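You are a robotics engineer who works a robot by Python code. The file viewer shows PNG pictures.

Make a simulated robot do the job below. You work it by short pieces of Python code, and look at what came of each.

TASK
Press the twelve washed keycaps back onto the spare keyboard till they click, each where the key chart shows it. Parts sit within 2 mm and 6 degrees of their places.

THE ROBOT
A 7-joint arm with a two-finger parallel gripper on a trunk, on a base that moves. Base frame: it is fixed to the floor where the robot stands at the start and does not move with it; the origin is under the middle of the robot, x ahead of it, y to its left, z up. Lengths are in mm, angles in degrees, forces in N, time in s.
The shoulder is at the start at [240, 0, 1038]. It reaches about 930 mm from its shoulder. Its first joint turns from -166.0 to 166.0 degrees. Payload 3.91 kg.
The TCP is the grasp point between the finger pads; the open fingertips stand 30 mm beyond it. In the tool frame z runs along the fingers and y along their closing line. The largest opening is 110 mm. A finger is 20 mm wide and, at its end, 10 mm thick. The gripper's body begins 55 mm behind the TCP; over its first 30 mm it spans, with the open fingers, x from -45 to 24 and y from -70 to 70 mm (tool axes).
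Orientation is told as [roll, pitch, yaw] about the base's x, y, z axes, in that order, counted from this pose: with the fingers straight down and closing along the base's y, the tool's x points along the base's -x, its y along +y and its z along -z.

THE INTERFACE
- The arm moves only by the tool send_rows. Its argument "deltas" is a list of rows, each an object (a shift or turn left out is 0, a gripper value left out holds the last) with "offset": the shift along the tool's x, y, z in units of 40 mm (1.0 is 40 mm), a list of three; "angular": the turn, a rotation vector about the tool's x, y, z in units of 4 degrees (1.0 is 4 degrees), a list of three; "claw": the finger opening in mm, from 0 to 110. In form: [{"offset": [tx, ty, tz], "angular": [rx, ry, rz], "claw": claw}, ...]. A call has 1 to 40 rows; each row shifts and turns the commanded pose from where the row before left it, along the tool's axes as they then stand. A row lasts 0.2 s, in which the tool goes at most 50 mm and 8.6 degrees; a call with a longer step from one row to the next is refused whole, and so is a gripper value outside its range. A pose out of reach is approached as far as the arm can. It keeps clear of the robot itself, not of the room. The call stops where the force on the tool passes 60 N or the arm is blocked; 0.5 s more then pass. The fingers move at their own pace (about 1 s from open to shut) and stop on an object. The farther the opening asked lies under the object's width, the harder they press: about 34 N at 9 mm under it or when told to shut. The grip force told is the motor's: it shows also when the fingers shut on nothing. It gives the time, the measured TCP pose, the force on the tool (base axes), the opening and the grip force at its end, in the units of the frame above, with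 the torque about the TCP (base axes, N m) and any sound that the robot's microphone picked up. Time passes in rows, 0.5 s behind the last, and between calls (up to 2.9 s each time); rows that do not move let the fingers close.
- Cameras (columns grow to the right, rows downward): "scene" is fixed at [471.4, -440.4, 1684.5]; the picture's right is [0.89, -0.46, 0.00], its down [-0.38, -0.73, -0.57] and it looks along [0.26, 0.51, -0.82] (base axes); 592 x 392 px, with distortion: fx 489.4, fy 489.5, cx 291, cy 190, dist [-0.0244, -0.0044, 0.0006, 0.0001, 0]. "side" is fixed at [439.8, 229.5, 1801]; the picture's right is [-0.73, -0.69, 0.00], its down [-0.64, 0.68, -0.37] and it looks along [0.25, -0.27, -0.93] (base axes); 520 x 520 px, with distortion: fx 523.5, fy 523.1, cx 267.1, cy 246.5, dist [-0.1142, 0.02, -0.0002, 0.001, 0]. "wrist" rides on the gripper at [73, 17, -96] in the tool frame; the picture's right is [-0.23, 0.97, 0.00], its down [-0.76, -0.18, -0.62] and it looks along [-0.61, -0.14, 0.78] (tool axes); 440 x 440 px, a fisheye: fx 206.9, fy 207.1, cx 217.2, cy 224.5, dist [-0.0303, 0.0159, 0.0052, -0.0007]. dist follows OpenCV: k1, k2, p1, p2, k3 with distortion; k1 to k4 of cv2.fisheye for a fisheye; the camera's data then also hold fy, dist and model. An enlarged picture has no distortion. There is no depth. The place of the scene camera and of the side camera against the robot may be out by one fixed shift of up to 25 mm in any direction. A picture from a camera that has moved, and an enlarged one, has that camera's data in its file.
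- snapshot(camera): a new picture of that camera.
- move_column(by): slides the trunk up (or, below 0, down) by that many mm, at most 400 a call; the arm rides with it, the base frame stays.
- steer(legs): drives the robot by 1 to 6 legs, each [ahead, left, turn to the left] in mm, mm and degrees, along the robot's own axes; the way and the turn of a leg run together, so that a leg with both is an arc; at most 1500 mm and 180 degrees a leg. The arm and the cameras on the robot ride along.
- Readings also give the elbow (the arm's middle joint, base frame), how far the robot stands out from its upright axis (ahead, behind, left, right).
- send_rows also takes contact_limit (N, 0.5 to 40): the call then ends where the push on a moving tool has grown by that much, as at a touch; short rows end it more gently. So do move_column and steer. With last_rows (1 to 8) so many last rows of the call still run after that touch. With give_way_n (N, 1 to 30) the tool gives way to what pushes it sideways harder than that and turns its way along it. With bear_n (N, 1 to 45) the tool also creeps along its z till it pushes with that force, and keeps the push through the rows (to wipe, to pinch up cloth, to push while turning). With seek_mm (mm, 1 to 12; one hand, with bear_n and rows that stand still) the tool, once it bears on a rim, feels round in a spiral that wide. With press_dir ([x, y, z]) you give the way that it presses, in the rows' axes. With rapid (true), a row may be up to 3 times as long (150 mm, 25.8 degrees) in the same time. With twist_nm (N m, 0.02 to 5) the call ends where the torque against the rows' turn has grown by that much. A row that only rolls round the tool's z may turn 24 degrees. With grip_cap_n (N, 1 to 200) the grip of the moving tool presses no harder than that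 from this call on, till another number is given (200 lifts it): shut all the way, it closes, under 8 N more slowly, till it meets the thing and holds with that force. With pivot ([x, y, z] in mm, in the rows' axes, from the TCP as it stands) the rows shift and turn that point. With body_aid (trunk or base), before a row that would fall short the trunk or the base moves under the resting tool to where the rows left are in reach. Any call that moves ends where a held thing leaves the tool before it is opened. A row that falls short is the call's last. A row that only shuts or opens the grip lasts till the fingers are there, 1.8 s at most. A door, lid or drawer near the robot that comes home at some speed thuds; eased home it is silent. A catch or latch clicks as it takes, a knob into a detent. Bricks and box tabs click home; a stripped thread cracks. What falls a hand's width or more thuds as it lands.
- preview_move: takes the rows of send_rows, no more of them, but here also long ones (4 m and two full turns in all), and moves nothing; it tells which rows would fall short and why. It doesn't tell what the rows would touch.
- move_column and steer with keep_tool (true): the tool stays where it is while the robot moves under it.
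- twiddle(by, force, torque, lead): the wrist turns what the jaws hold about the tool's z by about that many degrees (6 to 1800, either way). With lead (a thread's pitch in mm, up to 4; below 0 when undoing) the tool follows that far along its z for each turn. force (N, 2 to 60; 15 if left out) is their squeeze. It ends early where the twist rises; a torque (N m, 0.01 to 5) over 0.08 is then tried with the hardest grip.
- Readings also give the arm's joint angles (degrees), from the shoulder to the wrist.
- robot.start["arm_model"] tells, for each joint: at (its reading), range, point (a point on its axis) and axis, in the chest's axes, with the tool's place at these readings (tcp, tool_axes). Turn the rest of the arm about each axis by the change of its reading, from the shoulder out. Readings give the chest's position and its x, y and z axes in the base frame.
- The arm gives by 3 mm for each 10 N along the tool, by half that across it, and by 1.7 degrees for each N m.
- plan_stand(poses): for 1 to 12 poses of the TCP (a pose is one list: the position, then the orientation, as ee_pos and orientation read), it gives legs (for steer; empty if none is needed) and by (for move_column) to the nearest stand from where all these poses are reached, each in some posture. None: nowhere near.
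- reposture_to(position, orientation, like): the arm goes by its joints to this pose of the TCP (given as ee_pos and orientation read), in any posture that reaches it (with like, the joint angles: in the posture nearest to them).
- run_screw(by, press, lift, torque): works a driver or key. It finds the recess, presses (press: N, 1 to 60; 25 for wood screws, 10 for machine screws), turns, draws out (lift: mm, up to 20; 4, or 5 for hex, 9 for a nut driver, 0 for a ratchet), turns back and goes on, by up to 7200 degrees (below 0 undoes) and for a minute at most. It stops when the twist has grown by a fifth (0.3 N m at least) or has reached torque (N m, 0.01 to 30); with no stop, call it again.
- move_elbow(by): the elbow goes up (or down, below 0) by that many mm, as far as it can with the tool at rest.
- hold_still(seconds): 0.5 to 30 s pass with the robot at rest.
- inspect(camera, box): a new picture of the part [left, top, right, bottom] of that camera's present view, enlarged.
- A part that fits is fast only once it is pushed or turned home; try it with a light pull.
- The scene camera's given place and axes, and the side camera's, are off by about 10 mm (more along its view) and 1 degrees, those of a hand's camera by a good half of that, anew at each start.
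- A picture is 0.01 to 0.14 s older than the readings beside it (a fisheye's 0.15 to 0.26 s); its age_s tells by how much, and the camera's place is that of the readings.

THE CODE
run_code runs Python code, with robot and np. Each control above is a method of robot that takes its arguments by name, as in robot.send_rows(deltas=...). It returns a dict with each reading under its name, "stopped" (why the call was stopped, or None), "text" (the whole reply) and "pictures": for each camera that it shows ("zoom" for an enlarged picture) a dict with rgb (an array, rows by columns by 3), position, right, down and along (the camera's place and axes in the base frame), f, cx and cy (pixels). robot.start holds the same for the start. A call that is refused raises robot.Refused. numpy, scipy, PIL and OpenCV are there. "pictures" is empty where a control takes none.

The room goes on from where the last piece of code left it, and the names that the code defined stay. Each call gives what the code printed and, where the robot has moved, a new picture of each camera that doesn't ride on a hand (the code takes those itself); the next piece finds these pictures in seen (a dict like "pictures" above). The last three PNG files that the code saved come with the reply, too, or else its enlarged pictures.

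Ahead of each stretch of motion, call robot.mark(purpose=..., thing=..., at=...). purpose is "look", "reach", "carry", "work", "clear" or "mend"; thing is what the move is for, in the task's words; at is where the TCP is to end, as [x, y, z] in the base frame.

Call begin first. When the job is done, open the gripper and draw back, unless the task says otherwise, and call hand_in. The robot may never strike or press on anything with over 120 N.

Request:
begin()

```text
The code runs in /workdir/runs/start0.
time_s: 0.0
ee_pos: [515.9, 27.8, 1074.6]
orientation: [0.0, 0.0, 0.0]
wrist_force: [-0.1, 0.0, 0.9]
torque: [-0.03, 0.02, 0.04]
finger_gap: 110.0
grip_force: 0.1
joint angles: [59.9, 100.3, -49.2, 130.0, -53.6, 112.2, -98.6]
elbow: [442.4, -287.7, 1122.1]
trunk travel left (down, up): [-553.0, 129.0]
robot x, y, heading: [1.6, -0.6, -0.2]
stands out: [561.0, 340.0, 340.0, 359.0]
chest position: [139.9, 0.2, 1038.8]
chest axes: [[1.0, 0.0, 0.0], [0.0, 1.0, 0.0], [0.0, 0.0, 1.0]]
at 0 s; pictures: scene, side
```

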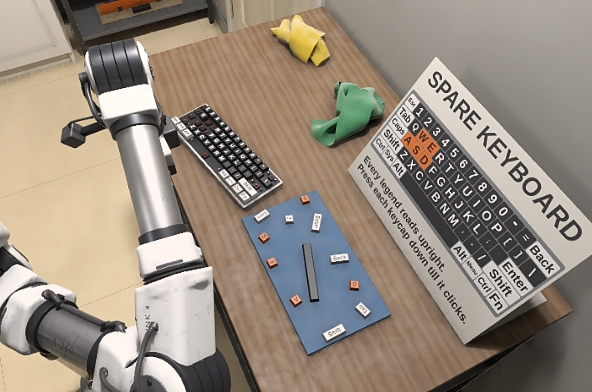

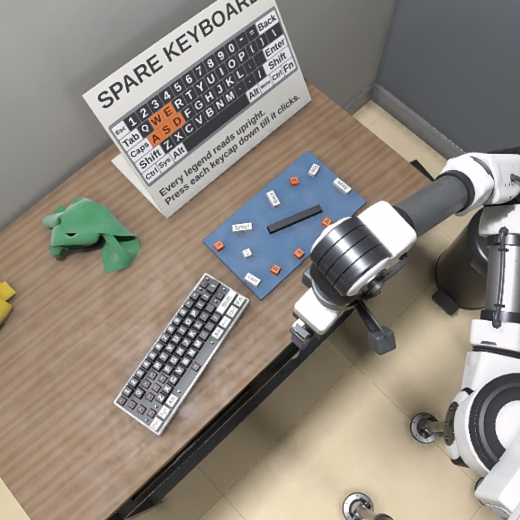

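```python
import cv2, json
from PIL import Image
print(robot.start.keys())
for k,v in robot.start.items():
    if k not in('pictures','text'): print(k,v)
for k,p in robot.start['pictures'].items():
    print(k,{a:b for a,b in p.items() if a!='rgb'})
def save(p,name,sc=1):
    im=p['rgb'] if isinstance(p,dict) else p
    if sc!=1: im=cv2.resize(im,None,fx=sc,fy=sc,interpolation=cv2.INTER_CUBIC)
    Image.fromarray(im).save(name)
z1=robot.inspect(camera='scene',box=[340,50,592,350])['pictures']['zoom']
z2=robot.inspect(camera='side',box=[100,265,270,440])['pictures']['zoom']
z3=robot.inspect(camera='side',box=[195,140,375,310])['pictures']['zoom']
for z in (z1,z2,z3): print(z['rgb'].shape,{a:b for a,b in z.items() if a!='rgb'})
```

```text
dict_keys(['stopped', 'text', 'time_s', 'ee_pos', 'orientation', 'wrist_force', 'torque', 'finger_gap', 'grip_force', 'joint angles', 'elbow', 'trunk travel left (down, up)', 'robot x, y, heading', 'stands out', 'chest position', 'chest axes', 'pictures', 'arm_model'])
stopped None
time_s 0.0
ee_pos [515.9, 27.8, 1074.6]
orientation [0.0, 0.0, 0.0]
wrist_force [-0.1, 0.0, 0.9]
torque [-0.03, 0.02, 0.04]
finger_gap 110.0
grip_force 0.1
joint angles [59.9, 100.3, -49.2, 130.0, -53.6, 112.2, -98.6]
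elbow [442.4, -287.7, 1122.1]
trunk travel left (down, up) [-553.0, 129.0]
robot x, y, heading [1.6, -0.6, -0.2]
stands out [561.0, 340.0, 340.0, 359.0]
chest position [139.9, 0.2, 1038.8]
chest axes [[1.0, 0.0, 0.0], [0.0, 1.0, 0.0], [0.0, 0.0, 1.0]]
arm_model {'at': [59.85, 100.27, -49.24, 130.04, -53.58, 112.16, -98.62], 'range': [[-164.0, 164.0], [-66.0, 124.0], [-147.0, 147.0], [2.0, 147.0], [-164.0, 164.0], [-115.0, 115.0], [-172.0, 172.0]], 'point': [[100.0, 0.0, 100.0], [100.0, 0.0, 0.0], [153.4, -91.9, 19.3], [299.0, -289.3, 86.8], [341.8, -195.9, 149.7], [375.8, 28.2, 242.0], [375.8, 28.2, 172.0]], 'axis': [[0.0, 0.0, -1.0], [-0.8647, -0.5022, 0.0], [0.4942, -0.8509, 0.1782], [-0.6324, -0.2112, 0.7453], [0.1387, 0.9157, 0.3772], [-0.9887, 0.1498, 0.0001], [-0.0001, 0.0, -1.0]], 'slides': [False, False, False, False, False, False, False], 'tcp': [375.8, 28.3, 37.0], 'tool_axes': [[-1.0, 0.0, 0.0001], [0.0, 1.0, 0.0], [-0.0001, 0.0, -1.0]]}
scene {'position': array([ 471.4, -440.4, 1684.5]), 'right': array([ 0.8875, -0.4607,  0.    ]), 'down': array([-0.3771, -0.7264, -0.5746]), 'along': array([ 0.2647,  0.51  , -0.8184]), 'f': 489.4, 'cx': 291.0, 'cy': 190.0, 'fy': 489.5, 'dist': array([-0.0244, -0.0044,  0.0006,  0.0001,  0.    ]), 'model': 'radial', 'age_s': 0.041}
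wrist {'position': array([ 443.7,   45.6, 1170.4]), 'right': array([ 2.275e-01,  9.738e-01, -8.000e-04]), 'down': array([ 0.7621, -0.1776,  0.6226]), 'along': array([ 0.6061, -0.1421, -0.7826]), 'f': 206.9, 'cx': 217.2, 'cy': 224.5, 'fy': 207.1, 'dist': array([-0.0303,  0.0159,  0.0052, -0.0007]), 'model': 'fisheye', 'age_s': 0.181}
side {'position': array([ 439.8,  229.5, 1801. ]), 'right': array([-0.7275, -0.6861,  0.    ]), 'down': array([-0.6375,  0.676 , -0.3696]), 'along': array([ 0.2536, -0.2689, -0.9292]), 'f': 523.5, 'cx': 267.1, 'cy': 246.5, 'fy': 523.1, 'dist': array([-0.1142,  0.02  , -0.0002,  0.001 ,  0.    ]), 'model': 'radial', 'age_s': 0.052}
(393, 592, 3) {'position': array([ 471.4, -440.4, 1684.5]), 'right': array([ 0.8875, -0.4607,  0.    ]), 'down': array([-0.3771, -0.7264, -0.5746]), 'along': array([ 0.2647,  0.51  , -0.8184]), 'f': 632.4, 'cx': 189.3, 'cy': 183.3, 'age_s': 0.041}
(520, 520, 3) {'position': array([ 439.8,  229.5, 1801. ]), 'right': array([-0.7275, -0.6861,  0.    ]), 'down': array([-0.6375,  0.676 , -0.3696]), 'along': array([ 0.2536, -0.2689, -0.9292]), 'f': 1505.4, 'cx': 503.2, 'cy': -53.2, 'age_s': 0.052}
(520, 520, 3) {'position': array([ 439.8,  229.5, 1801. ]), 'right': array([-0.7275, -0.6861,  0.    ]), 'down': array([-0.6375,  0.676 , -0.3696]), 'along': array([ 0.2536, -0.2689, -0.9292]), 'f': 1500.1, 'cx': 208.0, 'cy': 322.4, 'age_s': 0.052}
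at 0 s; pictures: 002_zoom.png, 003_zoom.png, 004_zoom.png
```

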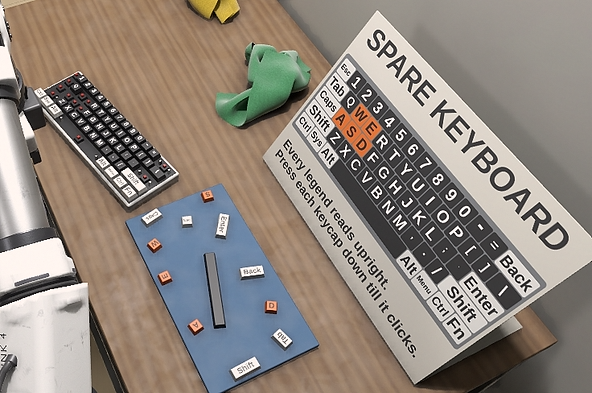

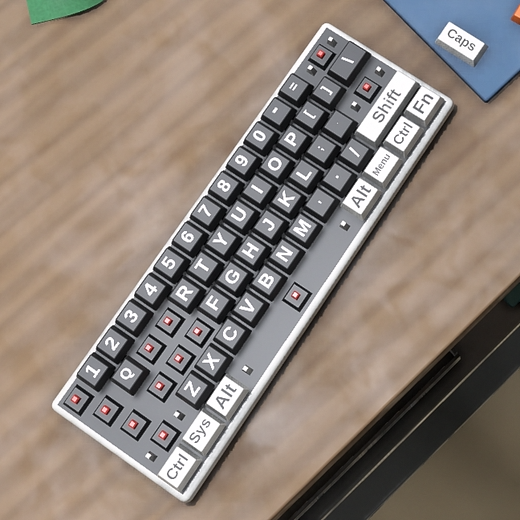

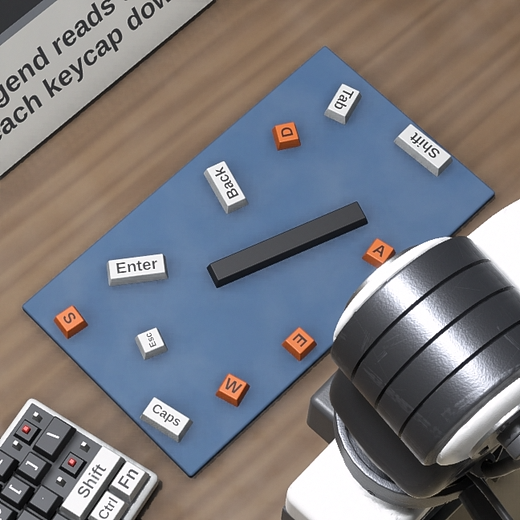

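```python
w=robot.snapshot(camera='wrist')['pictures']['wrist']
save(w,'w.png',2)
c=robot.inspect(camera='side',box=[90,0,310,200])['pictures']['zoom']
save(c,'c.png',2)
c=robot.inspect(camera='scene',box=[165,95,295,215])['pictures']['zoom']
save(c,'d.png',2)
```

```text
at 0 s; pictures: w.png, c.png, d.png
```

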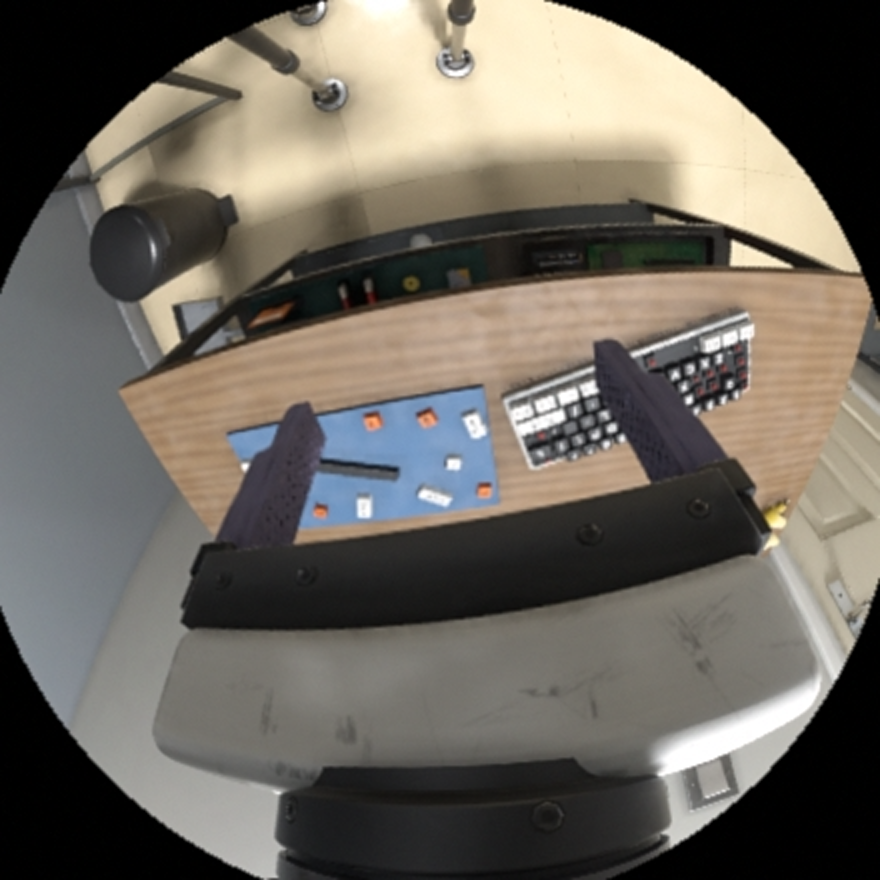

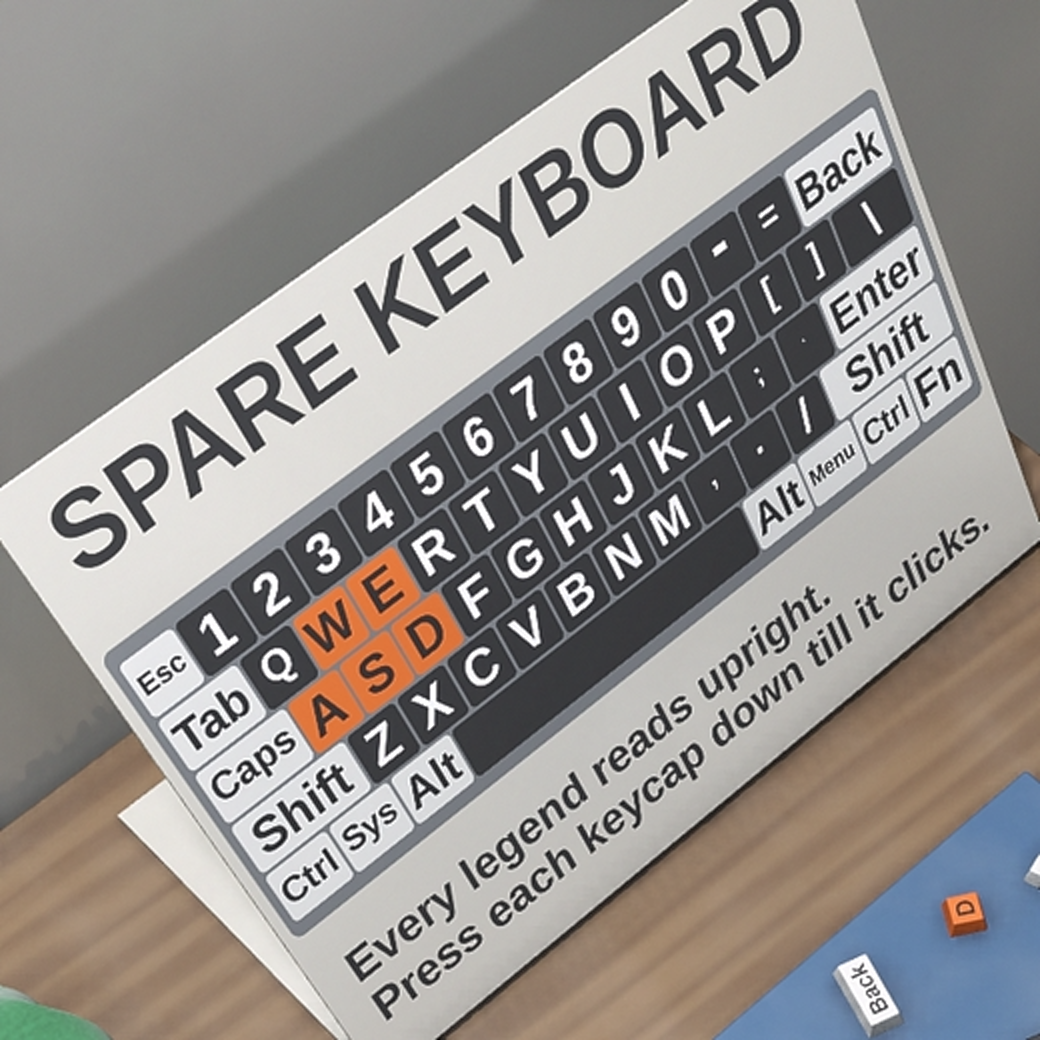

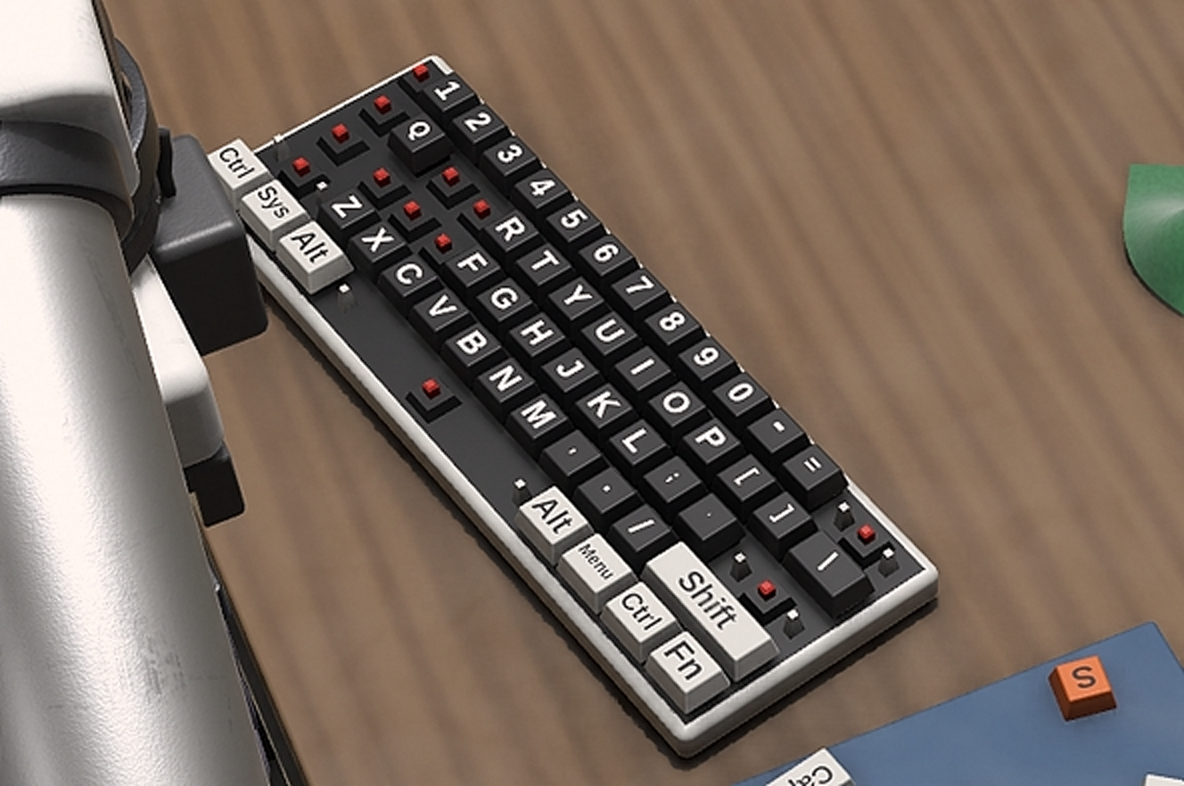

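```python
def zoom(cam,cx,cy,half,hy=None):
    hy=hy or (half*392/592 if cam=='scene' else half)
    r=robot.inspect(camera=cam,box=[int(round(cx-half)),int(round(cy-hy)),int(round(cx+half)),int(round(cy+hy))])
    return r['pictures']['zoom']
def meta(z): return {a:b for a,b in z.items() if a!='rgb'}
Z={}
Z['s_kl']=zoom('side',155,392,44)
Z['s_kr']=zoom('side',215,305,44)
Z['s_km']=zoom('side',185,350,44)
for k in Z: save(Z[k],k+'.png',2); print(k,meta(Z[k]))
```

```text
s_kl {'position': array([ 439.8,  229.5, 1801. ]), 'right': array([-0.7275, -0.6861,  0.    ]), 'down': array([-0.6375,  0.676 , -0.3696]), 'along': array([ 0.2536, -0.2689, -0.9292]), 'f': 2941.5, 'cx': 903.3, 'cy': -574.5, 'age_s': 0.052}
s_kr {'position': array([ 439.8,  229.5, 1801. ]), 'right': array([-0.7275, -0.6861,  0.    ]), 'down': array([-0.6375,  0.676 , -0.3696]), 'along': array([ 0.2536, -0.2689, -0.9292]), 'f': 3058.2, 'cx': 566.7, 'cy': -84.8, 'age_s': 0.052}
s_km {'position': array([ 439.8,  229.5, 1801. ]), 'right': array([-0.7275, -0.6861,  0.    ]), 'down': array([-0.6375,  0.676 , -0.3696]), 'along': array([ 0.2536, -0.2689, -0.9292]), 'f': 3009.3, 'cx': 738.5, 'cy': -343.2, 'age_s': 0.052}
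at 0 s; pictures: s_kl.png, s_kr.png, s_km.png
```

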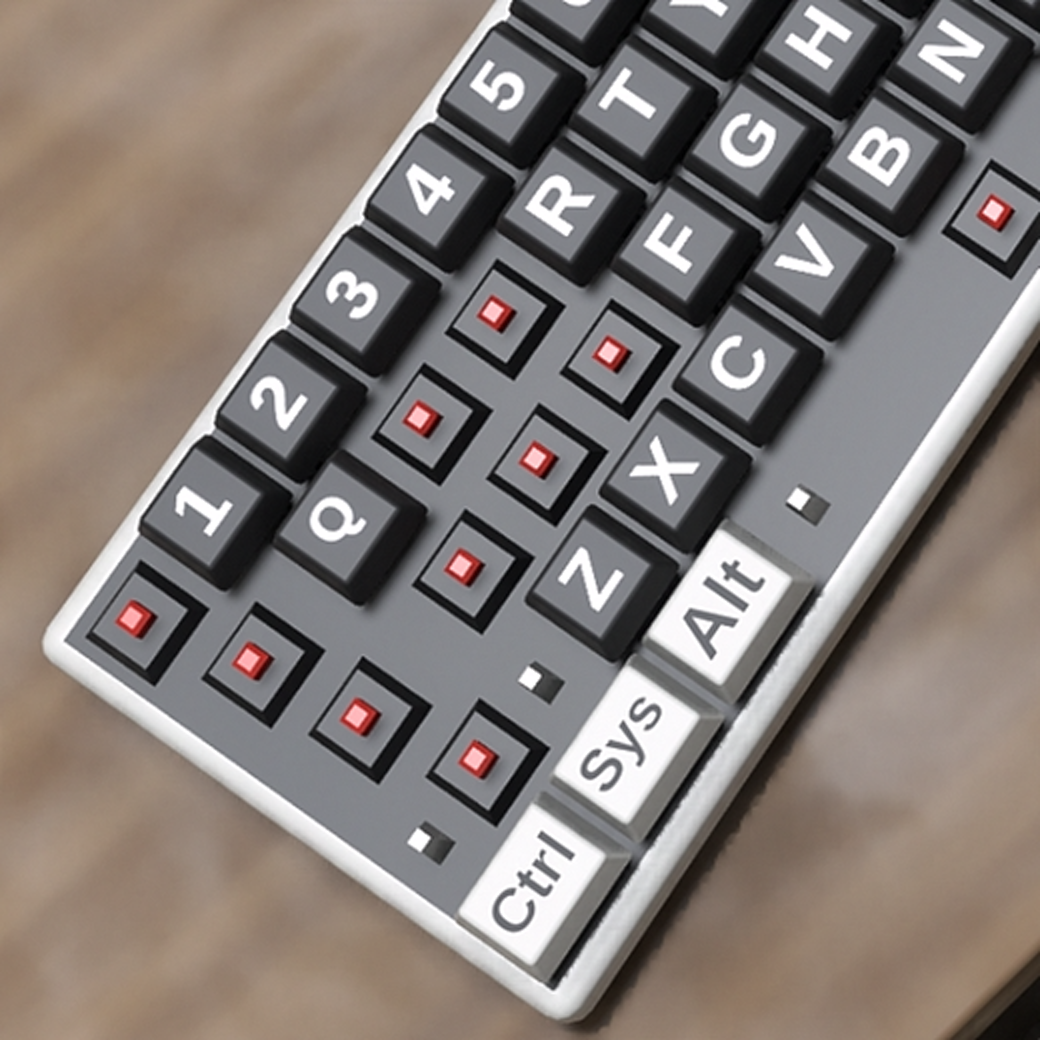

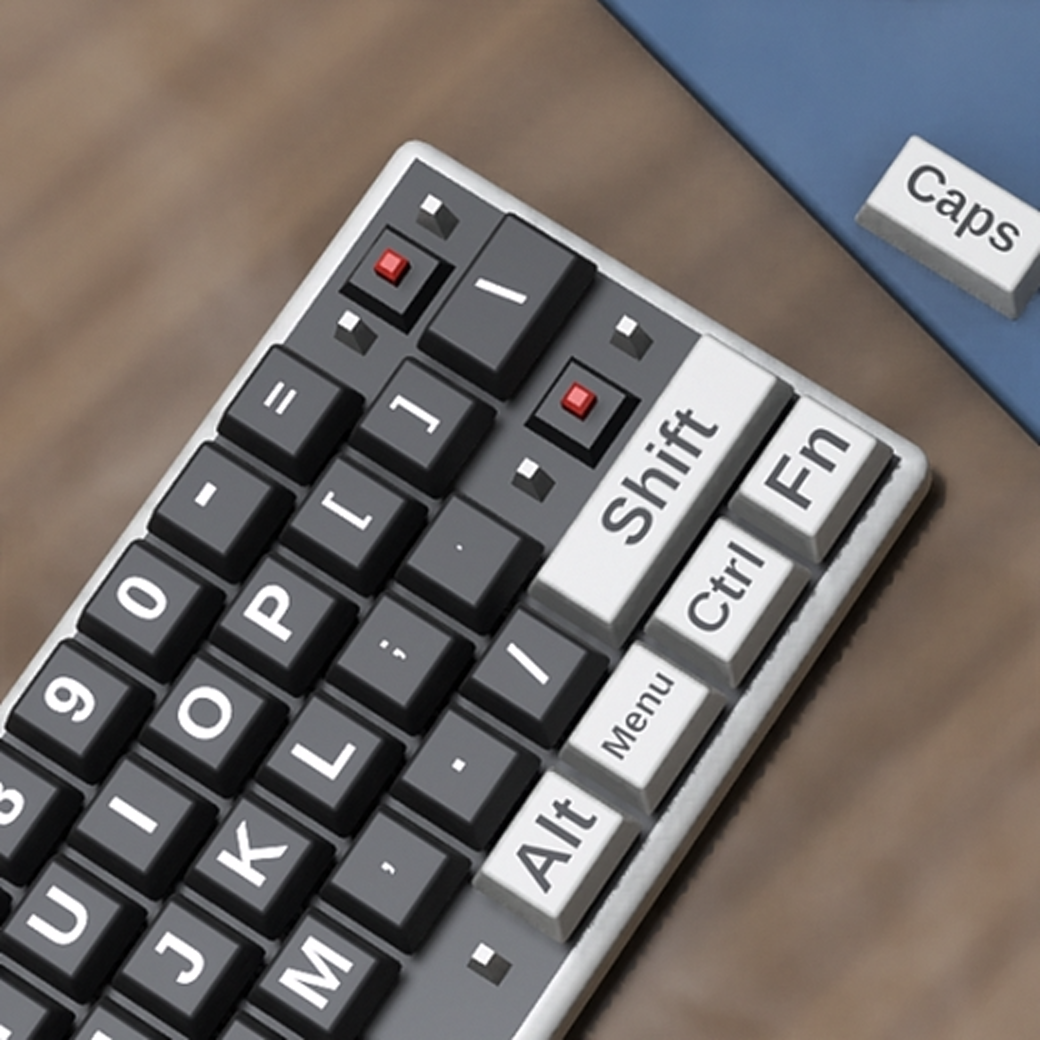

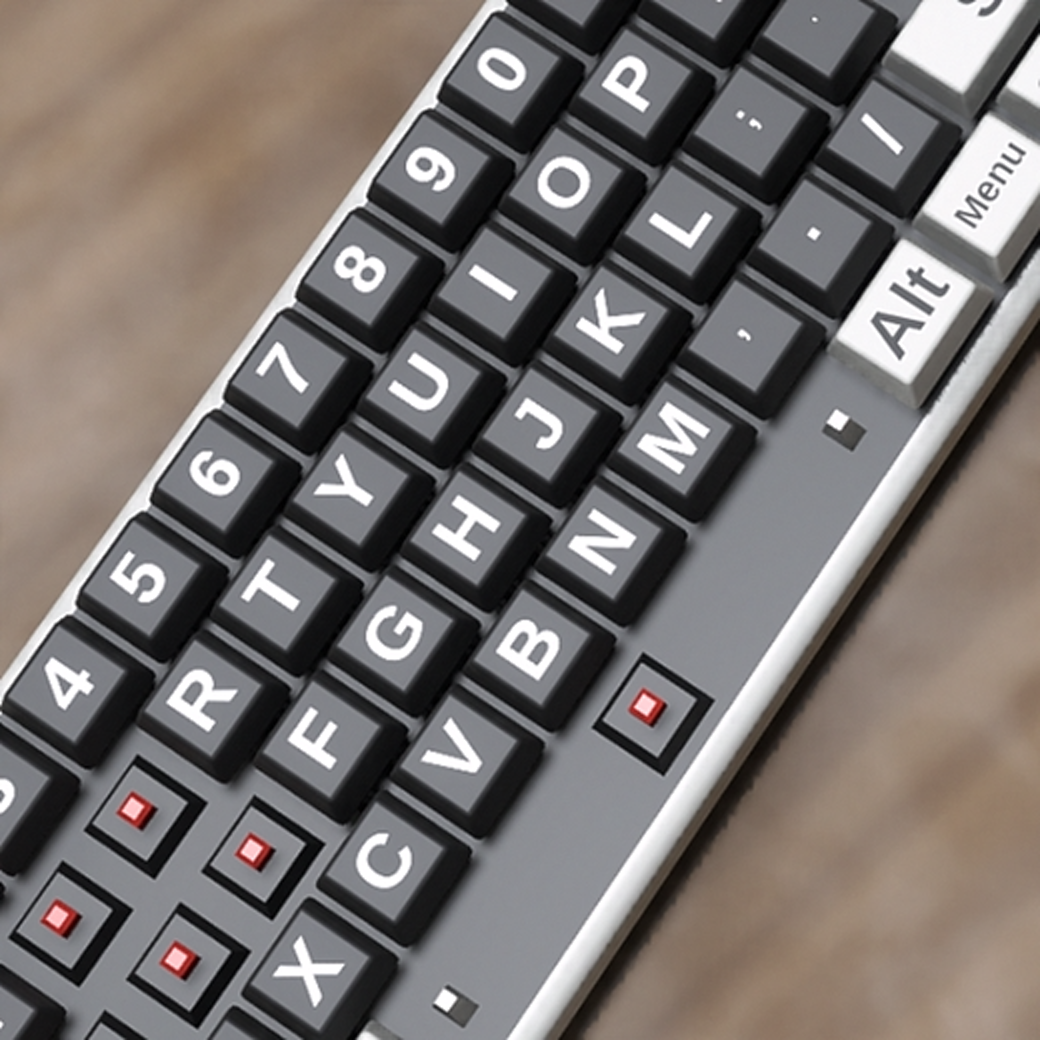

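```python
Z['s_m1']=zoom('side',246,254,44)
Z['s_m2']=zoom('side',312,196,44)
Z['s_m3']=zoom('side',290,232,44)
for k in ['s_m1','s_m2','s_m3']: save(Z[k],k+'.png',2)
```

```text
at 0 s; pictures: s_m1.png, s_m2.png, s_m3.png
```

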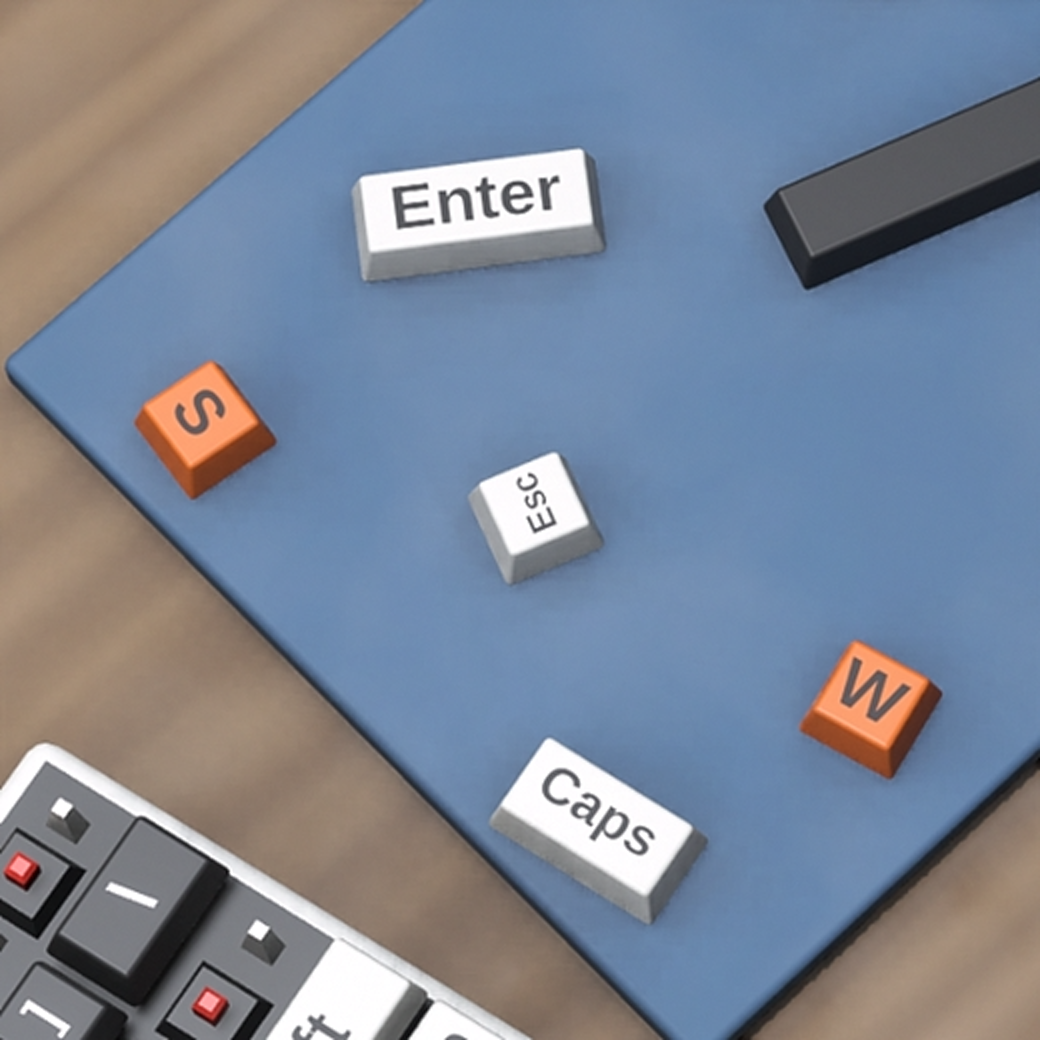

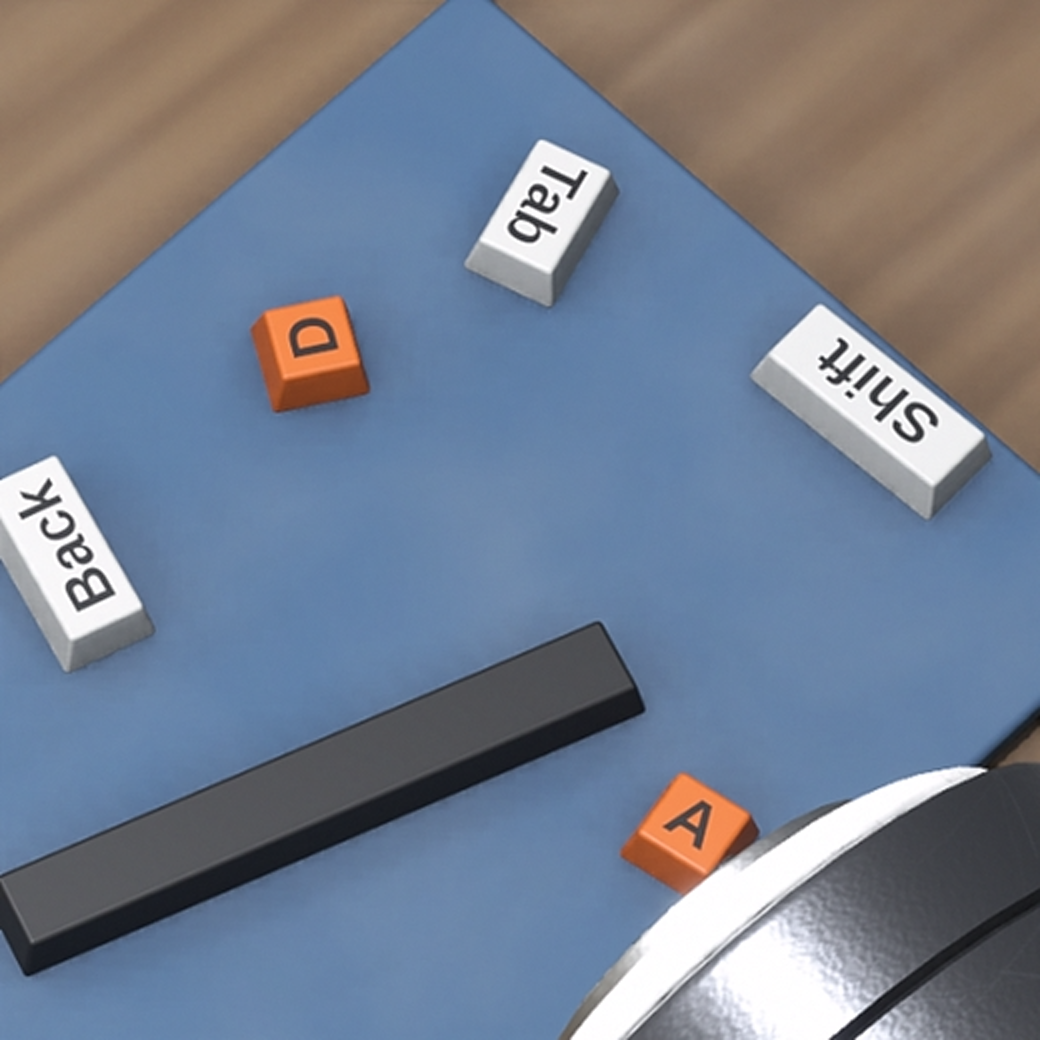

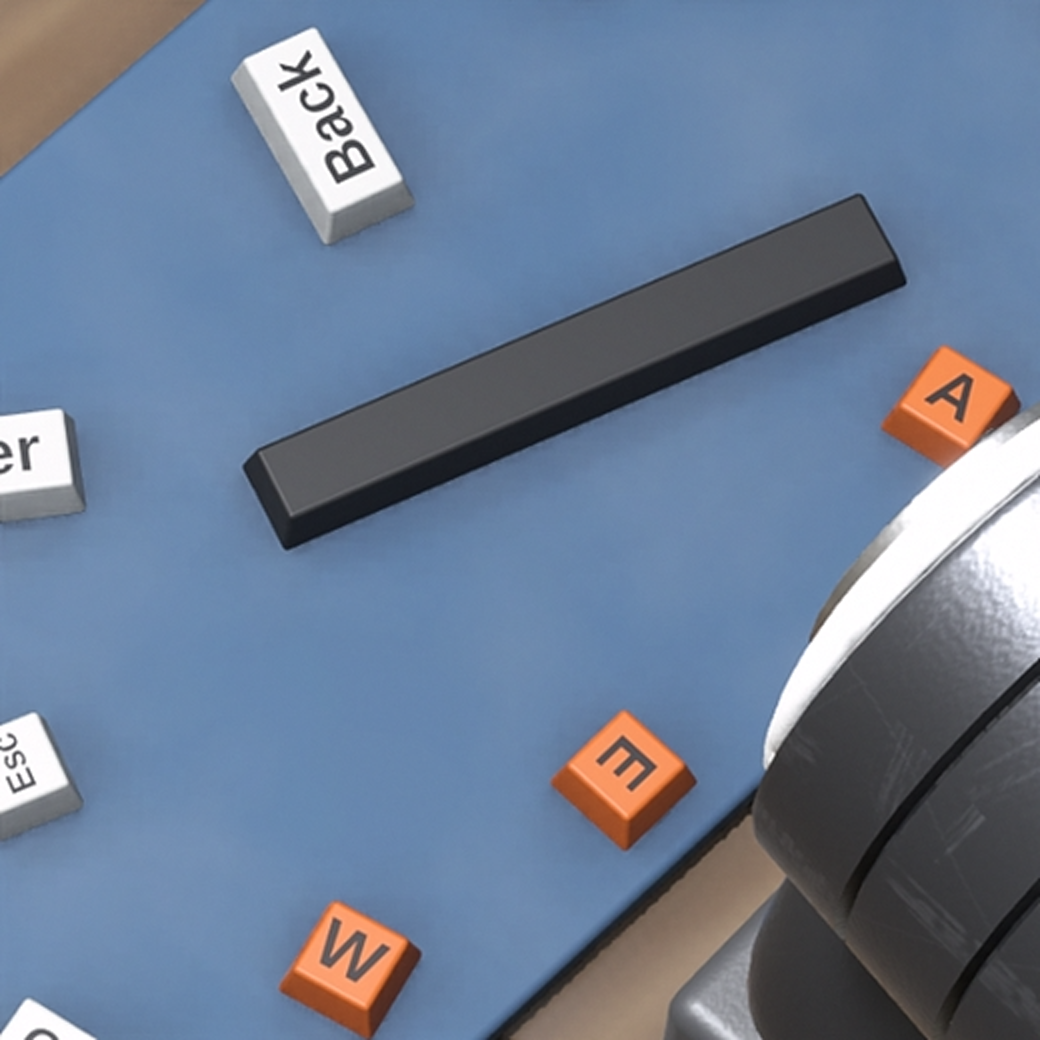

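```python
Z['c_m1']=zoom('scene',288,220,50)
Z['c_m2']=zoom('scene',312,268,50)
Z['c_m3']=zoom('scene',332,310,50)
for k in ['c_m1','c_m2','c_m3']: save(Z[k],k+'.png',2)
```

```text
at 0 s; pictures: c_m1.png, c_m2.png, c_m3.png
```

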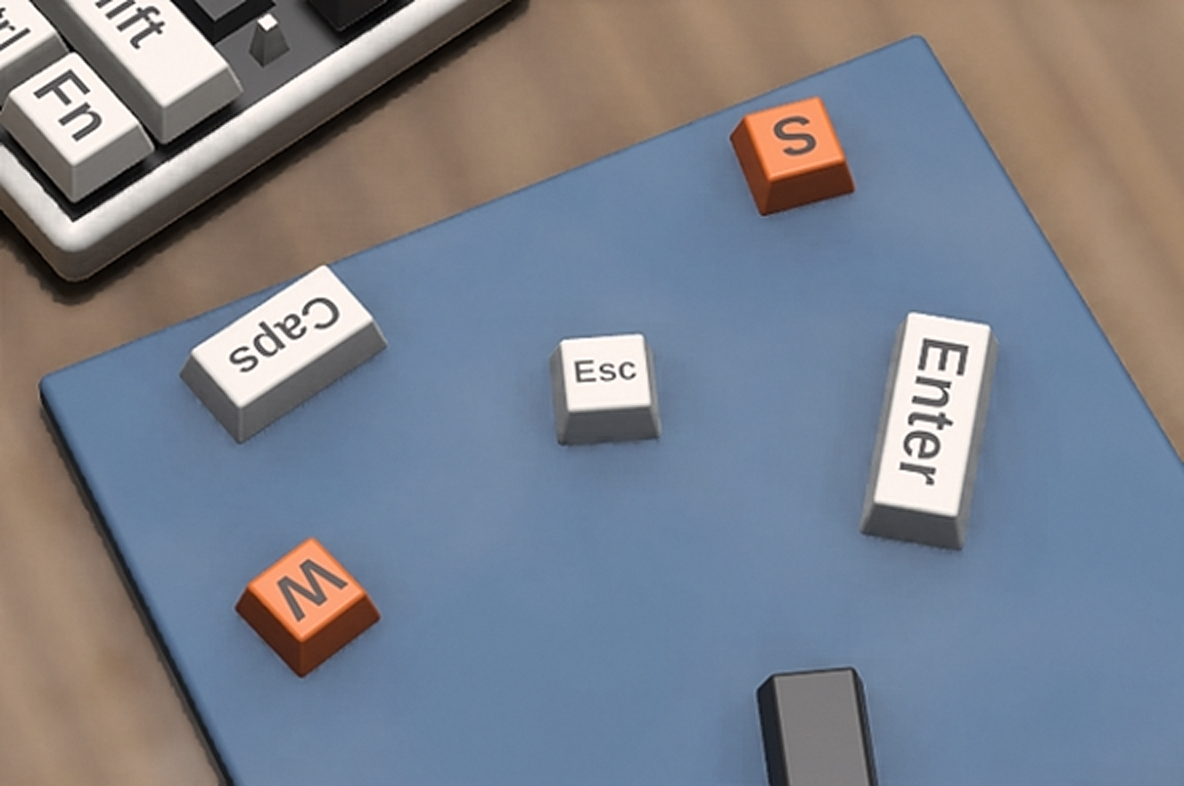

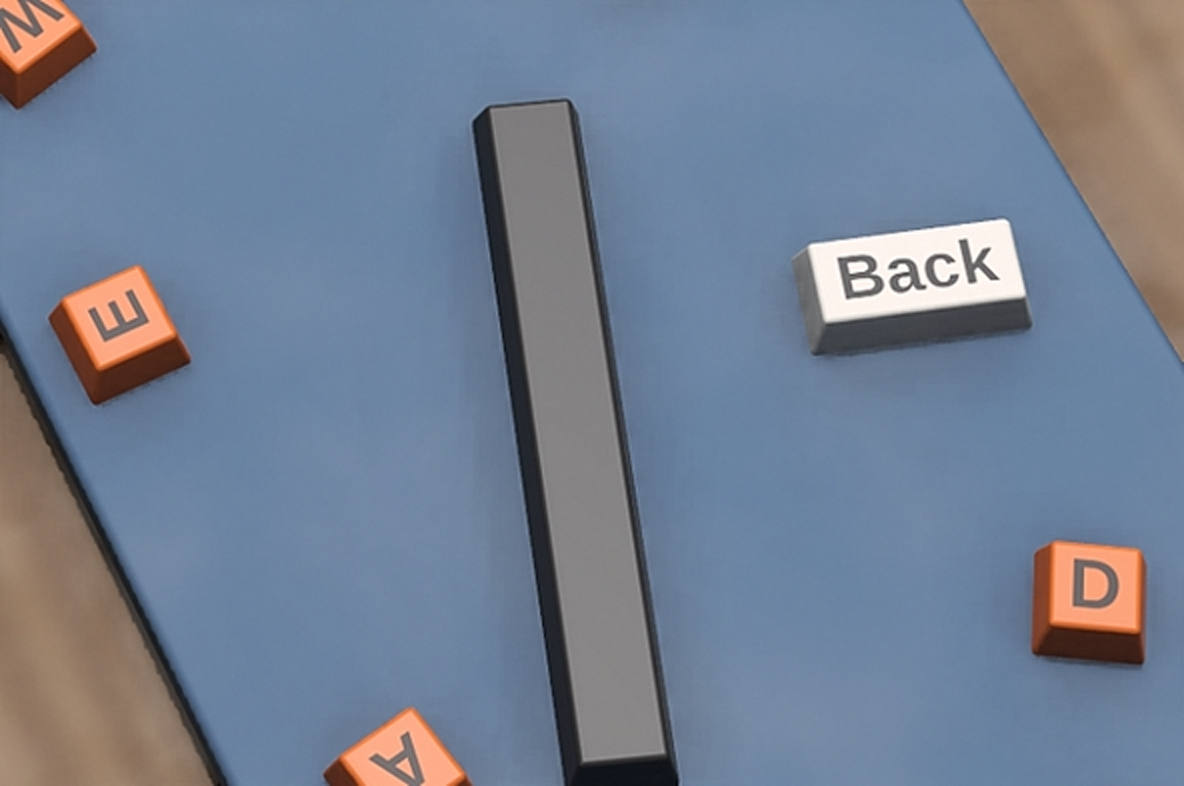

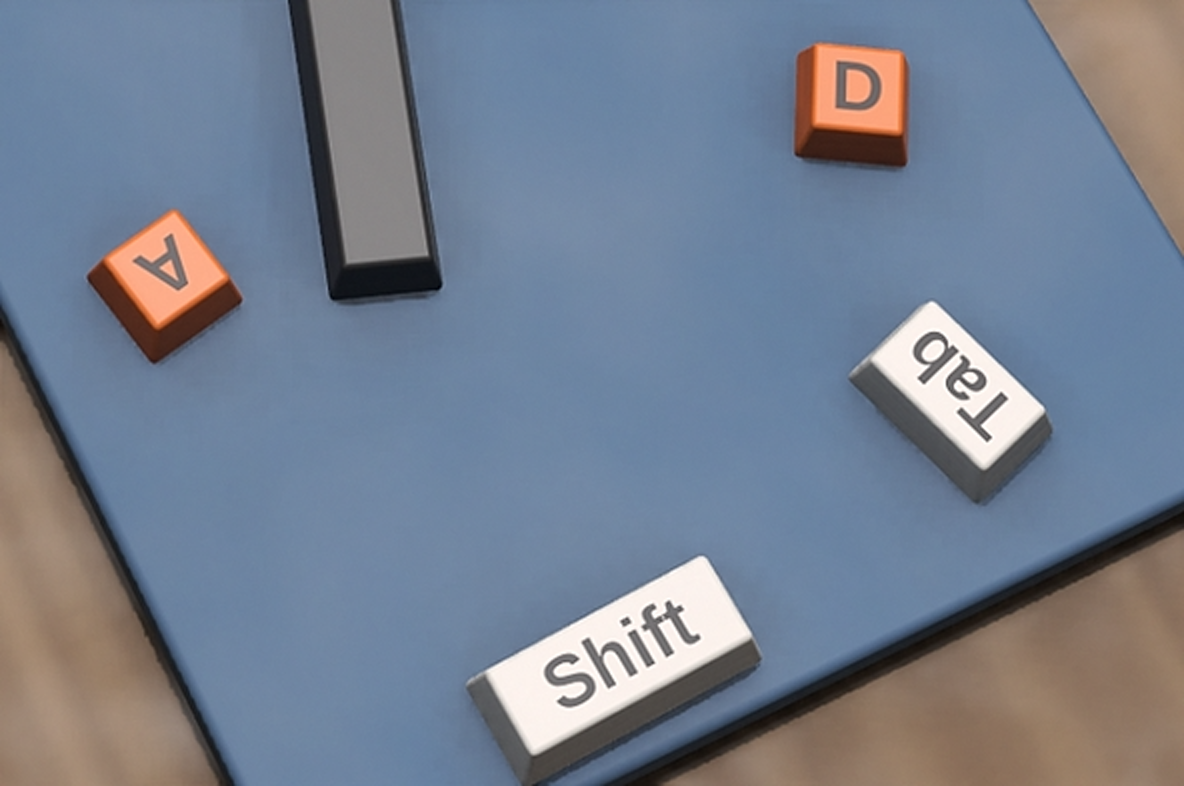

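```python
Z['c_kl']=zoom('scene',212,134,50)
Z['c_kr']=zoom('scene',245,178,50)
Z['w0_kl']=zoom('wrist',348,185,37)
for k in ['c_kl','c_kr','w0_kl']: save(Z[k],k+'.png',2); print(meta(Z[k]))
```

```text
{'position': array([ 471.4, -440.4, 1684.5]), 'right': array([ 0.8875, -0.4607,  0.    ]), 'down': array([-0.3771, -0.7264, -0.5746]), 'along': array([ 0.2647,  0.51  , -0.8184]), 'f': 2887.8, 'cx': 763.2, 'cy': 527.4, 'age_s': 0.041}
{'position': array([ 471.4, -440.4, 1684.5]), 'right': array([ 0.8875, -0.4607,  0.    ]), 'down': array([-0.3771, -0.7264, -0.5746]), 'along': array([ 0.2647,  0.51  , -0.8184]), 'f': 2895.1, 'cx': 568.3, 'cy': 267.3, 'age_s': 0.041}
{'position': array([ 443.7,   45.6, 1170.4]), 'right': array([ 2.275e-01,  9.738e-01, -8.000e-04]), 'down': array([ 0.7621, -0.1776,  0.6226]), 'along': array([ 0.6061, -0.1421, -0.7826]), 'f': 666.3, 'cx': -326.7, 'cy': 398.9, 'age_s': 0.181}
at 0 s; pictures: c_kl.png, c_kr.png, w0_kl.png
```

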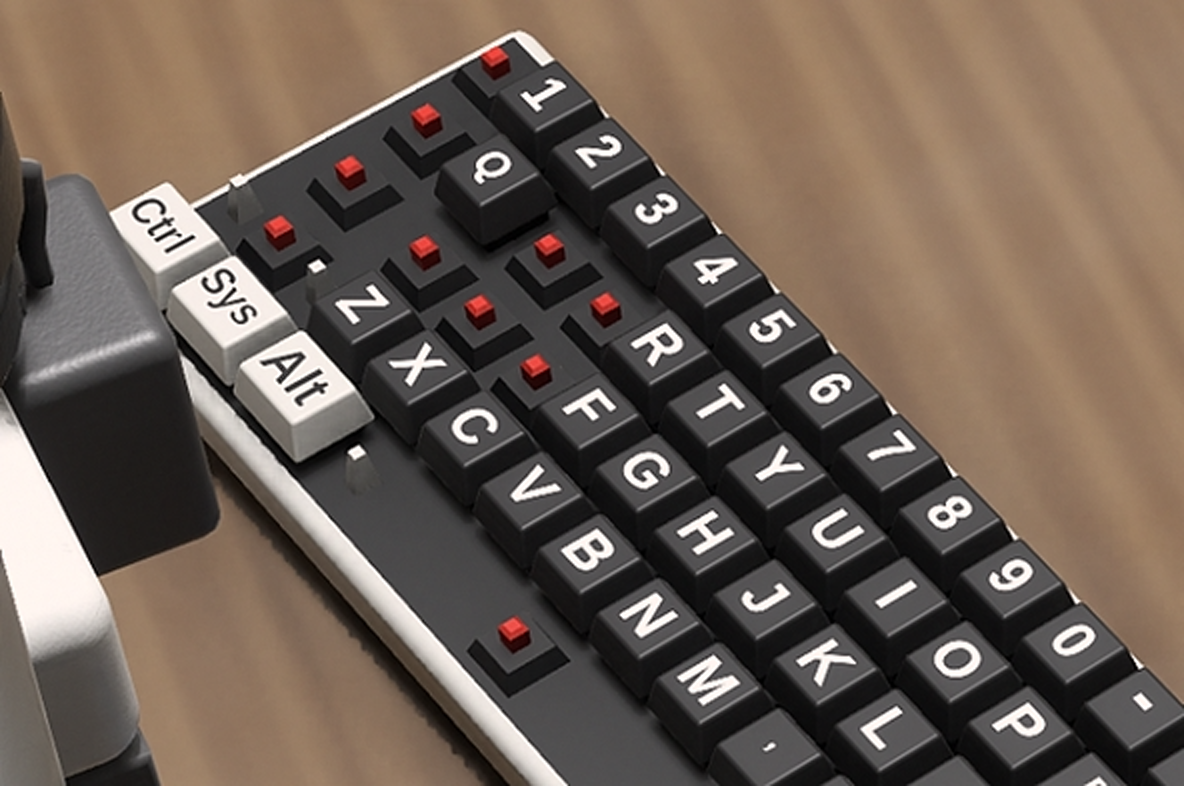

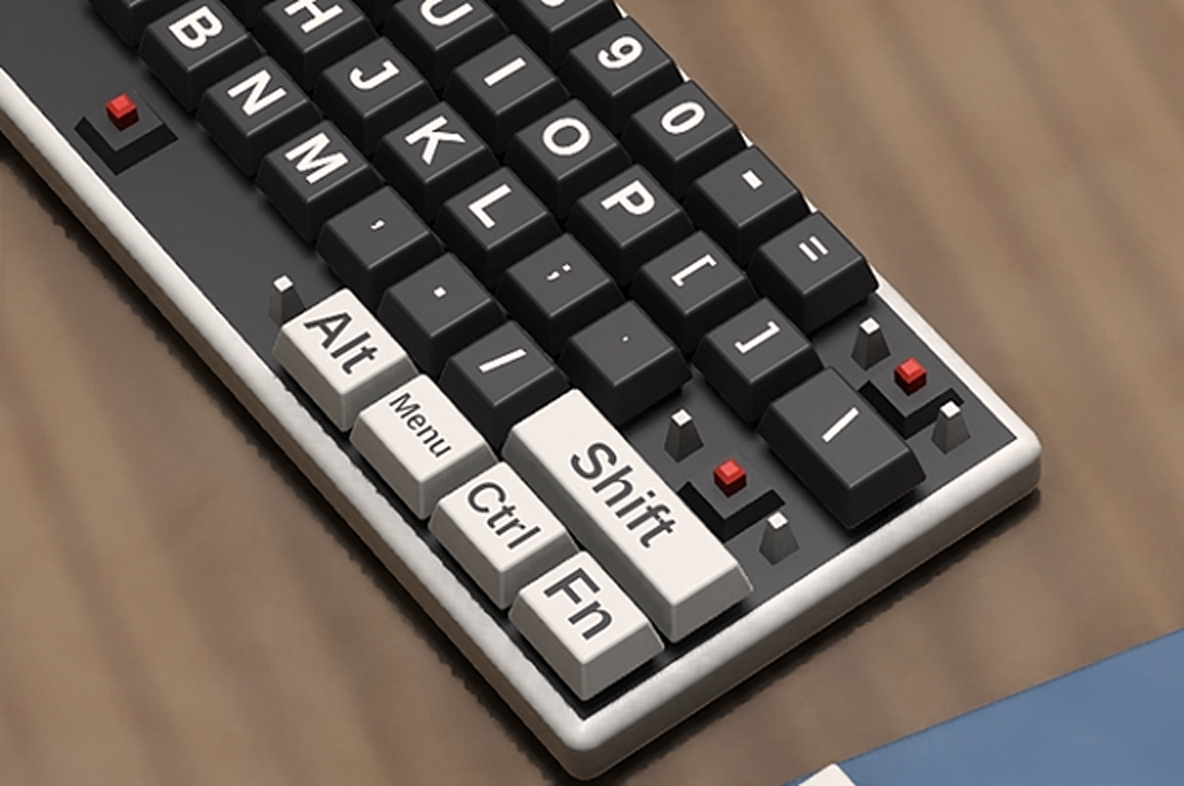

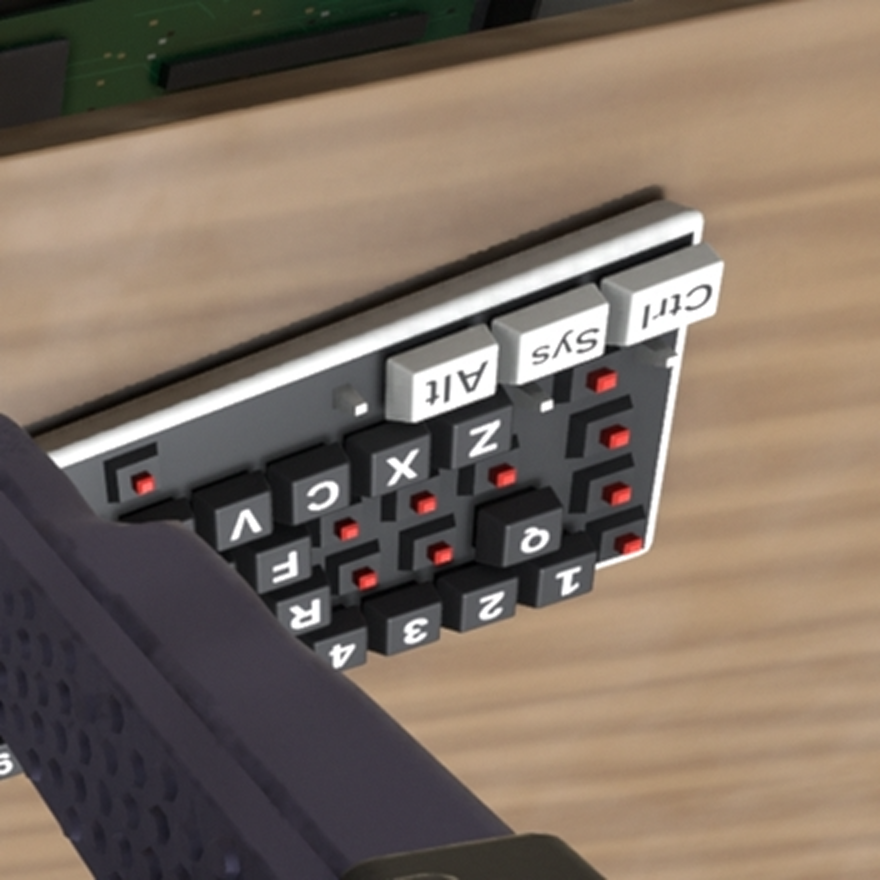

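```python
Z['w0_kr']=zoom('wrist',283,205,37)
Z['w0_m1']=zoom('wrist',216,226,37)
Z['w0_m2']=zoom('wrist',165,228,37)
for k in ['w0_kr','w0_m1','w0_m2']: save(Z[k],k+'.png',2); print(meta(Z[k]))
```

```text
{'position': array([ 443.7,   45.6, 1170.4]), 'right': array([ 2.275e-01,  9.738e-01, -8.000e-04]), 'down': array([ 0.7621, -0.1776,  0.6226]), 'along': array([ 0.6061, -0.1421, -0.7826]), 'f': 1041.2, 'cx': -146.6, 'cy': 332.2, 'age_s': 0.181}
{'position': array([ 443.7,   45.6, 1170.4]), 'right': array([ 2.275e-01,  9.738e-01, -8.000e-04]), 'down': array([ 0.7621, -0.1776,  0.6226]), 'along': array([ 0.6061, -0.1421, -0.7826]), 'f': 1200.7, 'cx': 227.0, 'cy': 210.8, 'age_s': 0.181}
{'position': array([ 443.7,   45.6, 1170.4]), 'right': array([ 2.275e-01,  9.738e-01, -8.000e-04]), 'down': array([ 0.7621, -0.1776,  0.6226]), 'along': array([ 0.6061, -0.1421, -0.7826]), 'f': 1110.8, 'cx': 521.8, 'cy': 198.8, 'age_s': 0.181}
at 0 s; pictures: w0_kr.png, w0_m1.png, w0_m2.png
```

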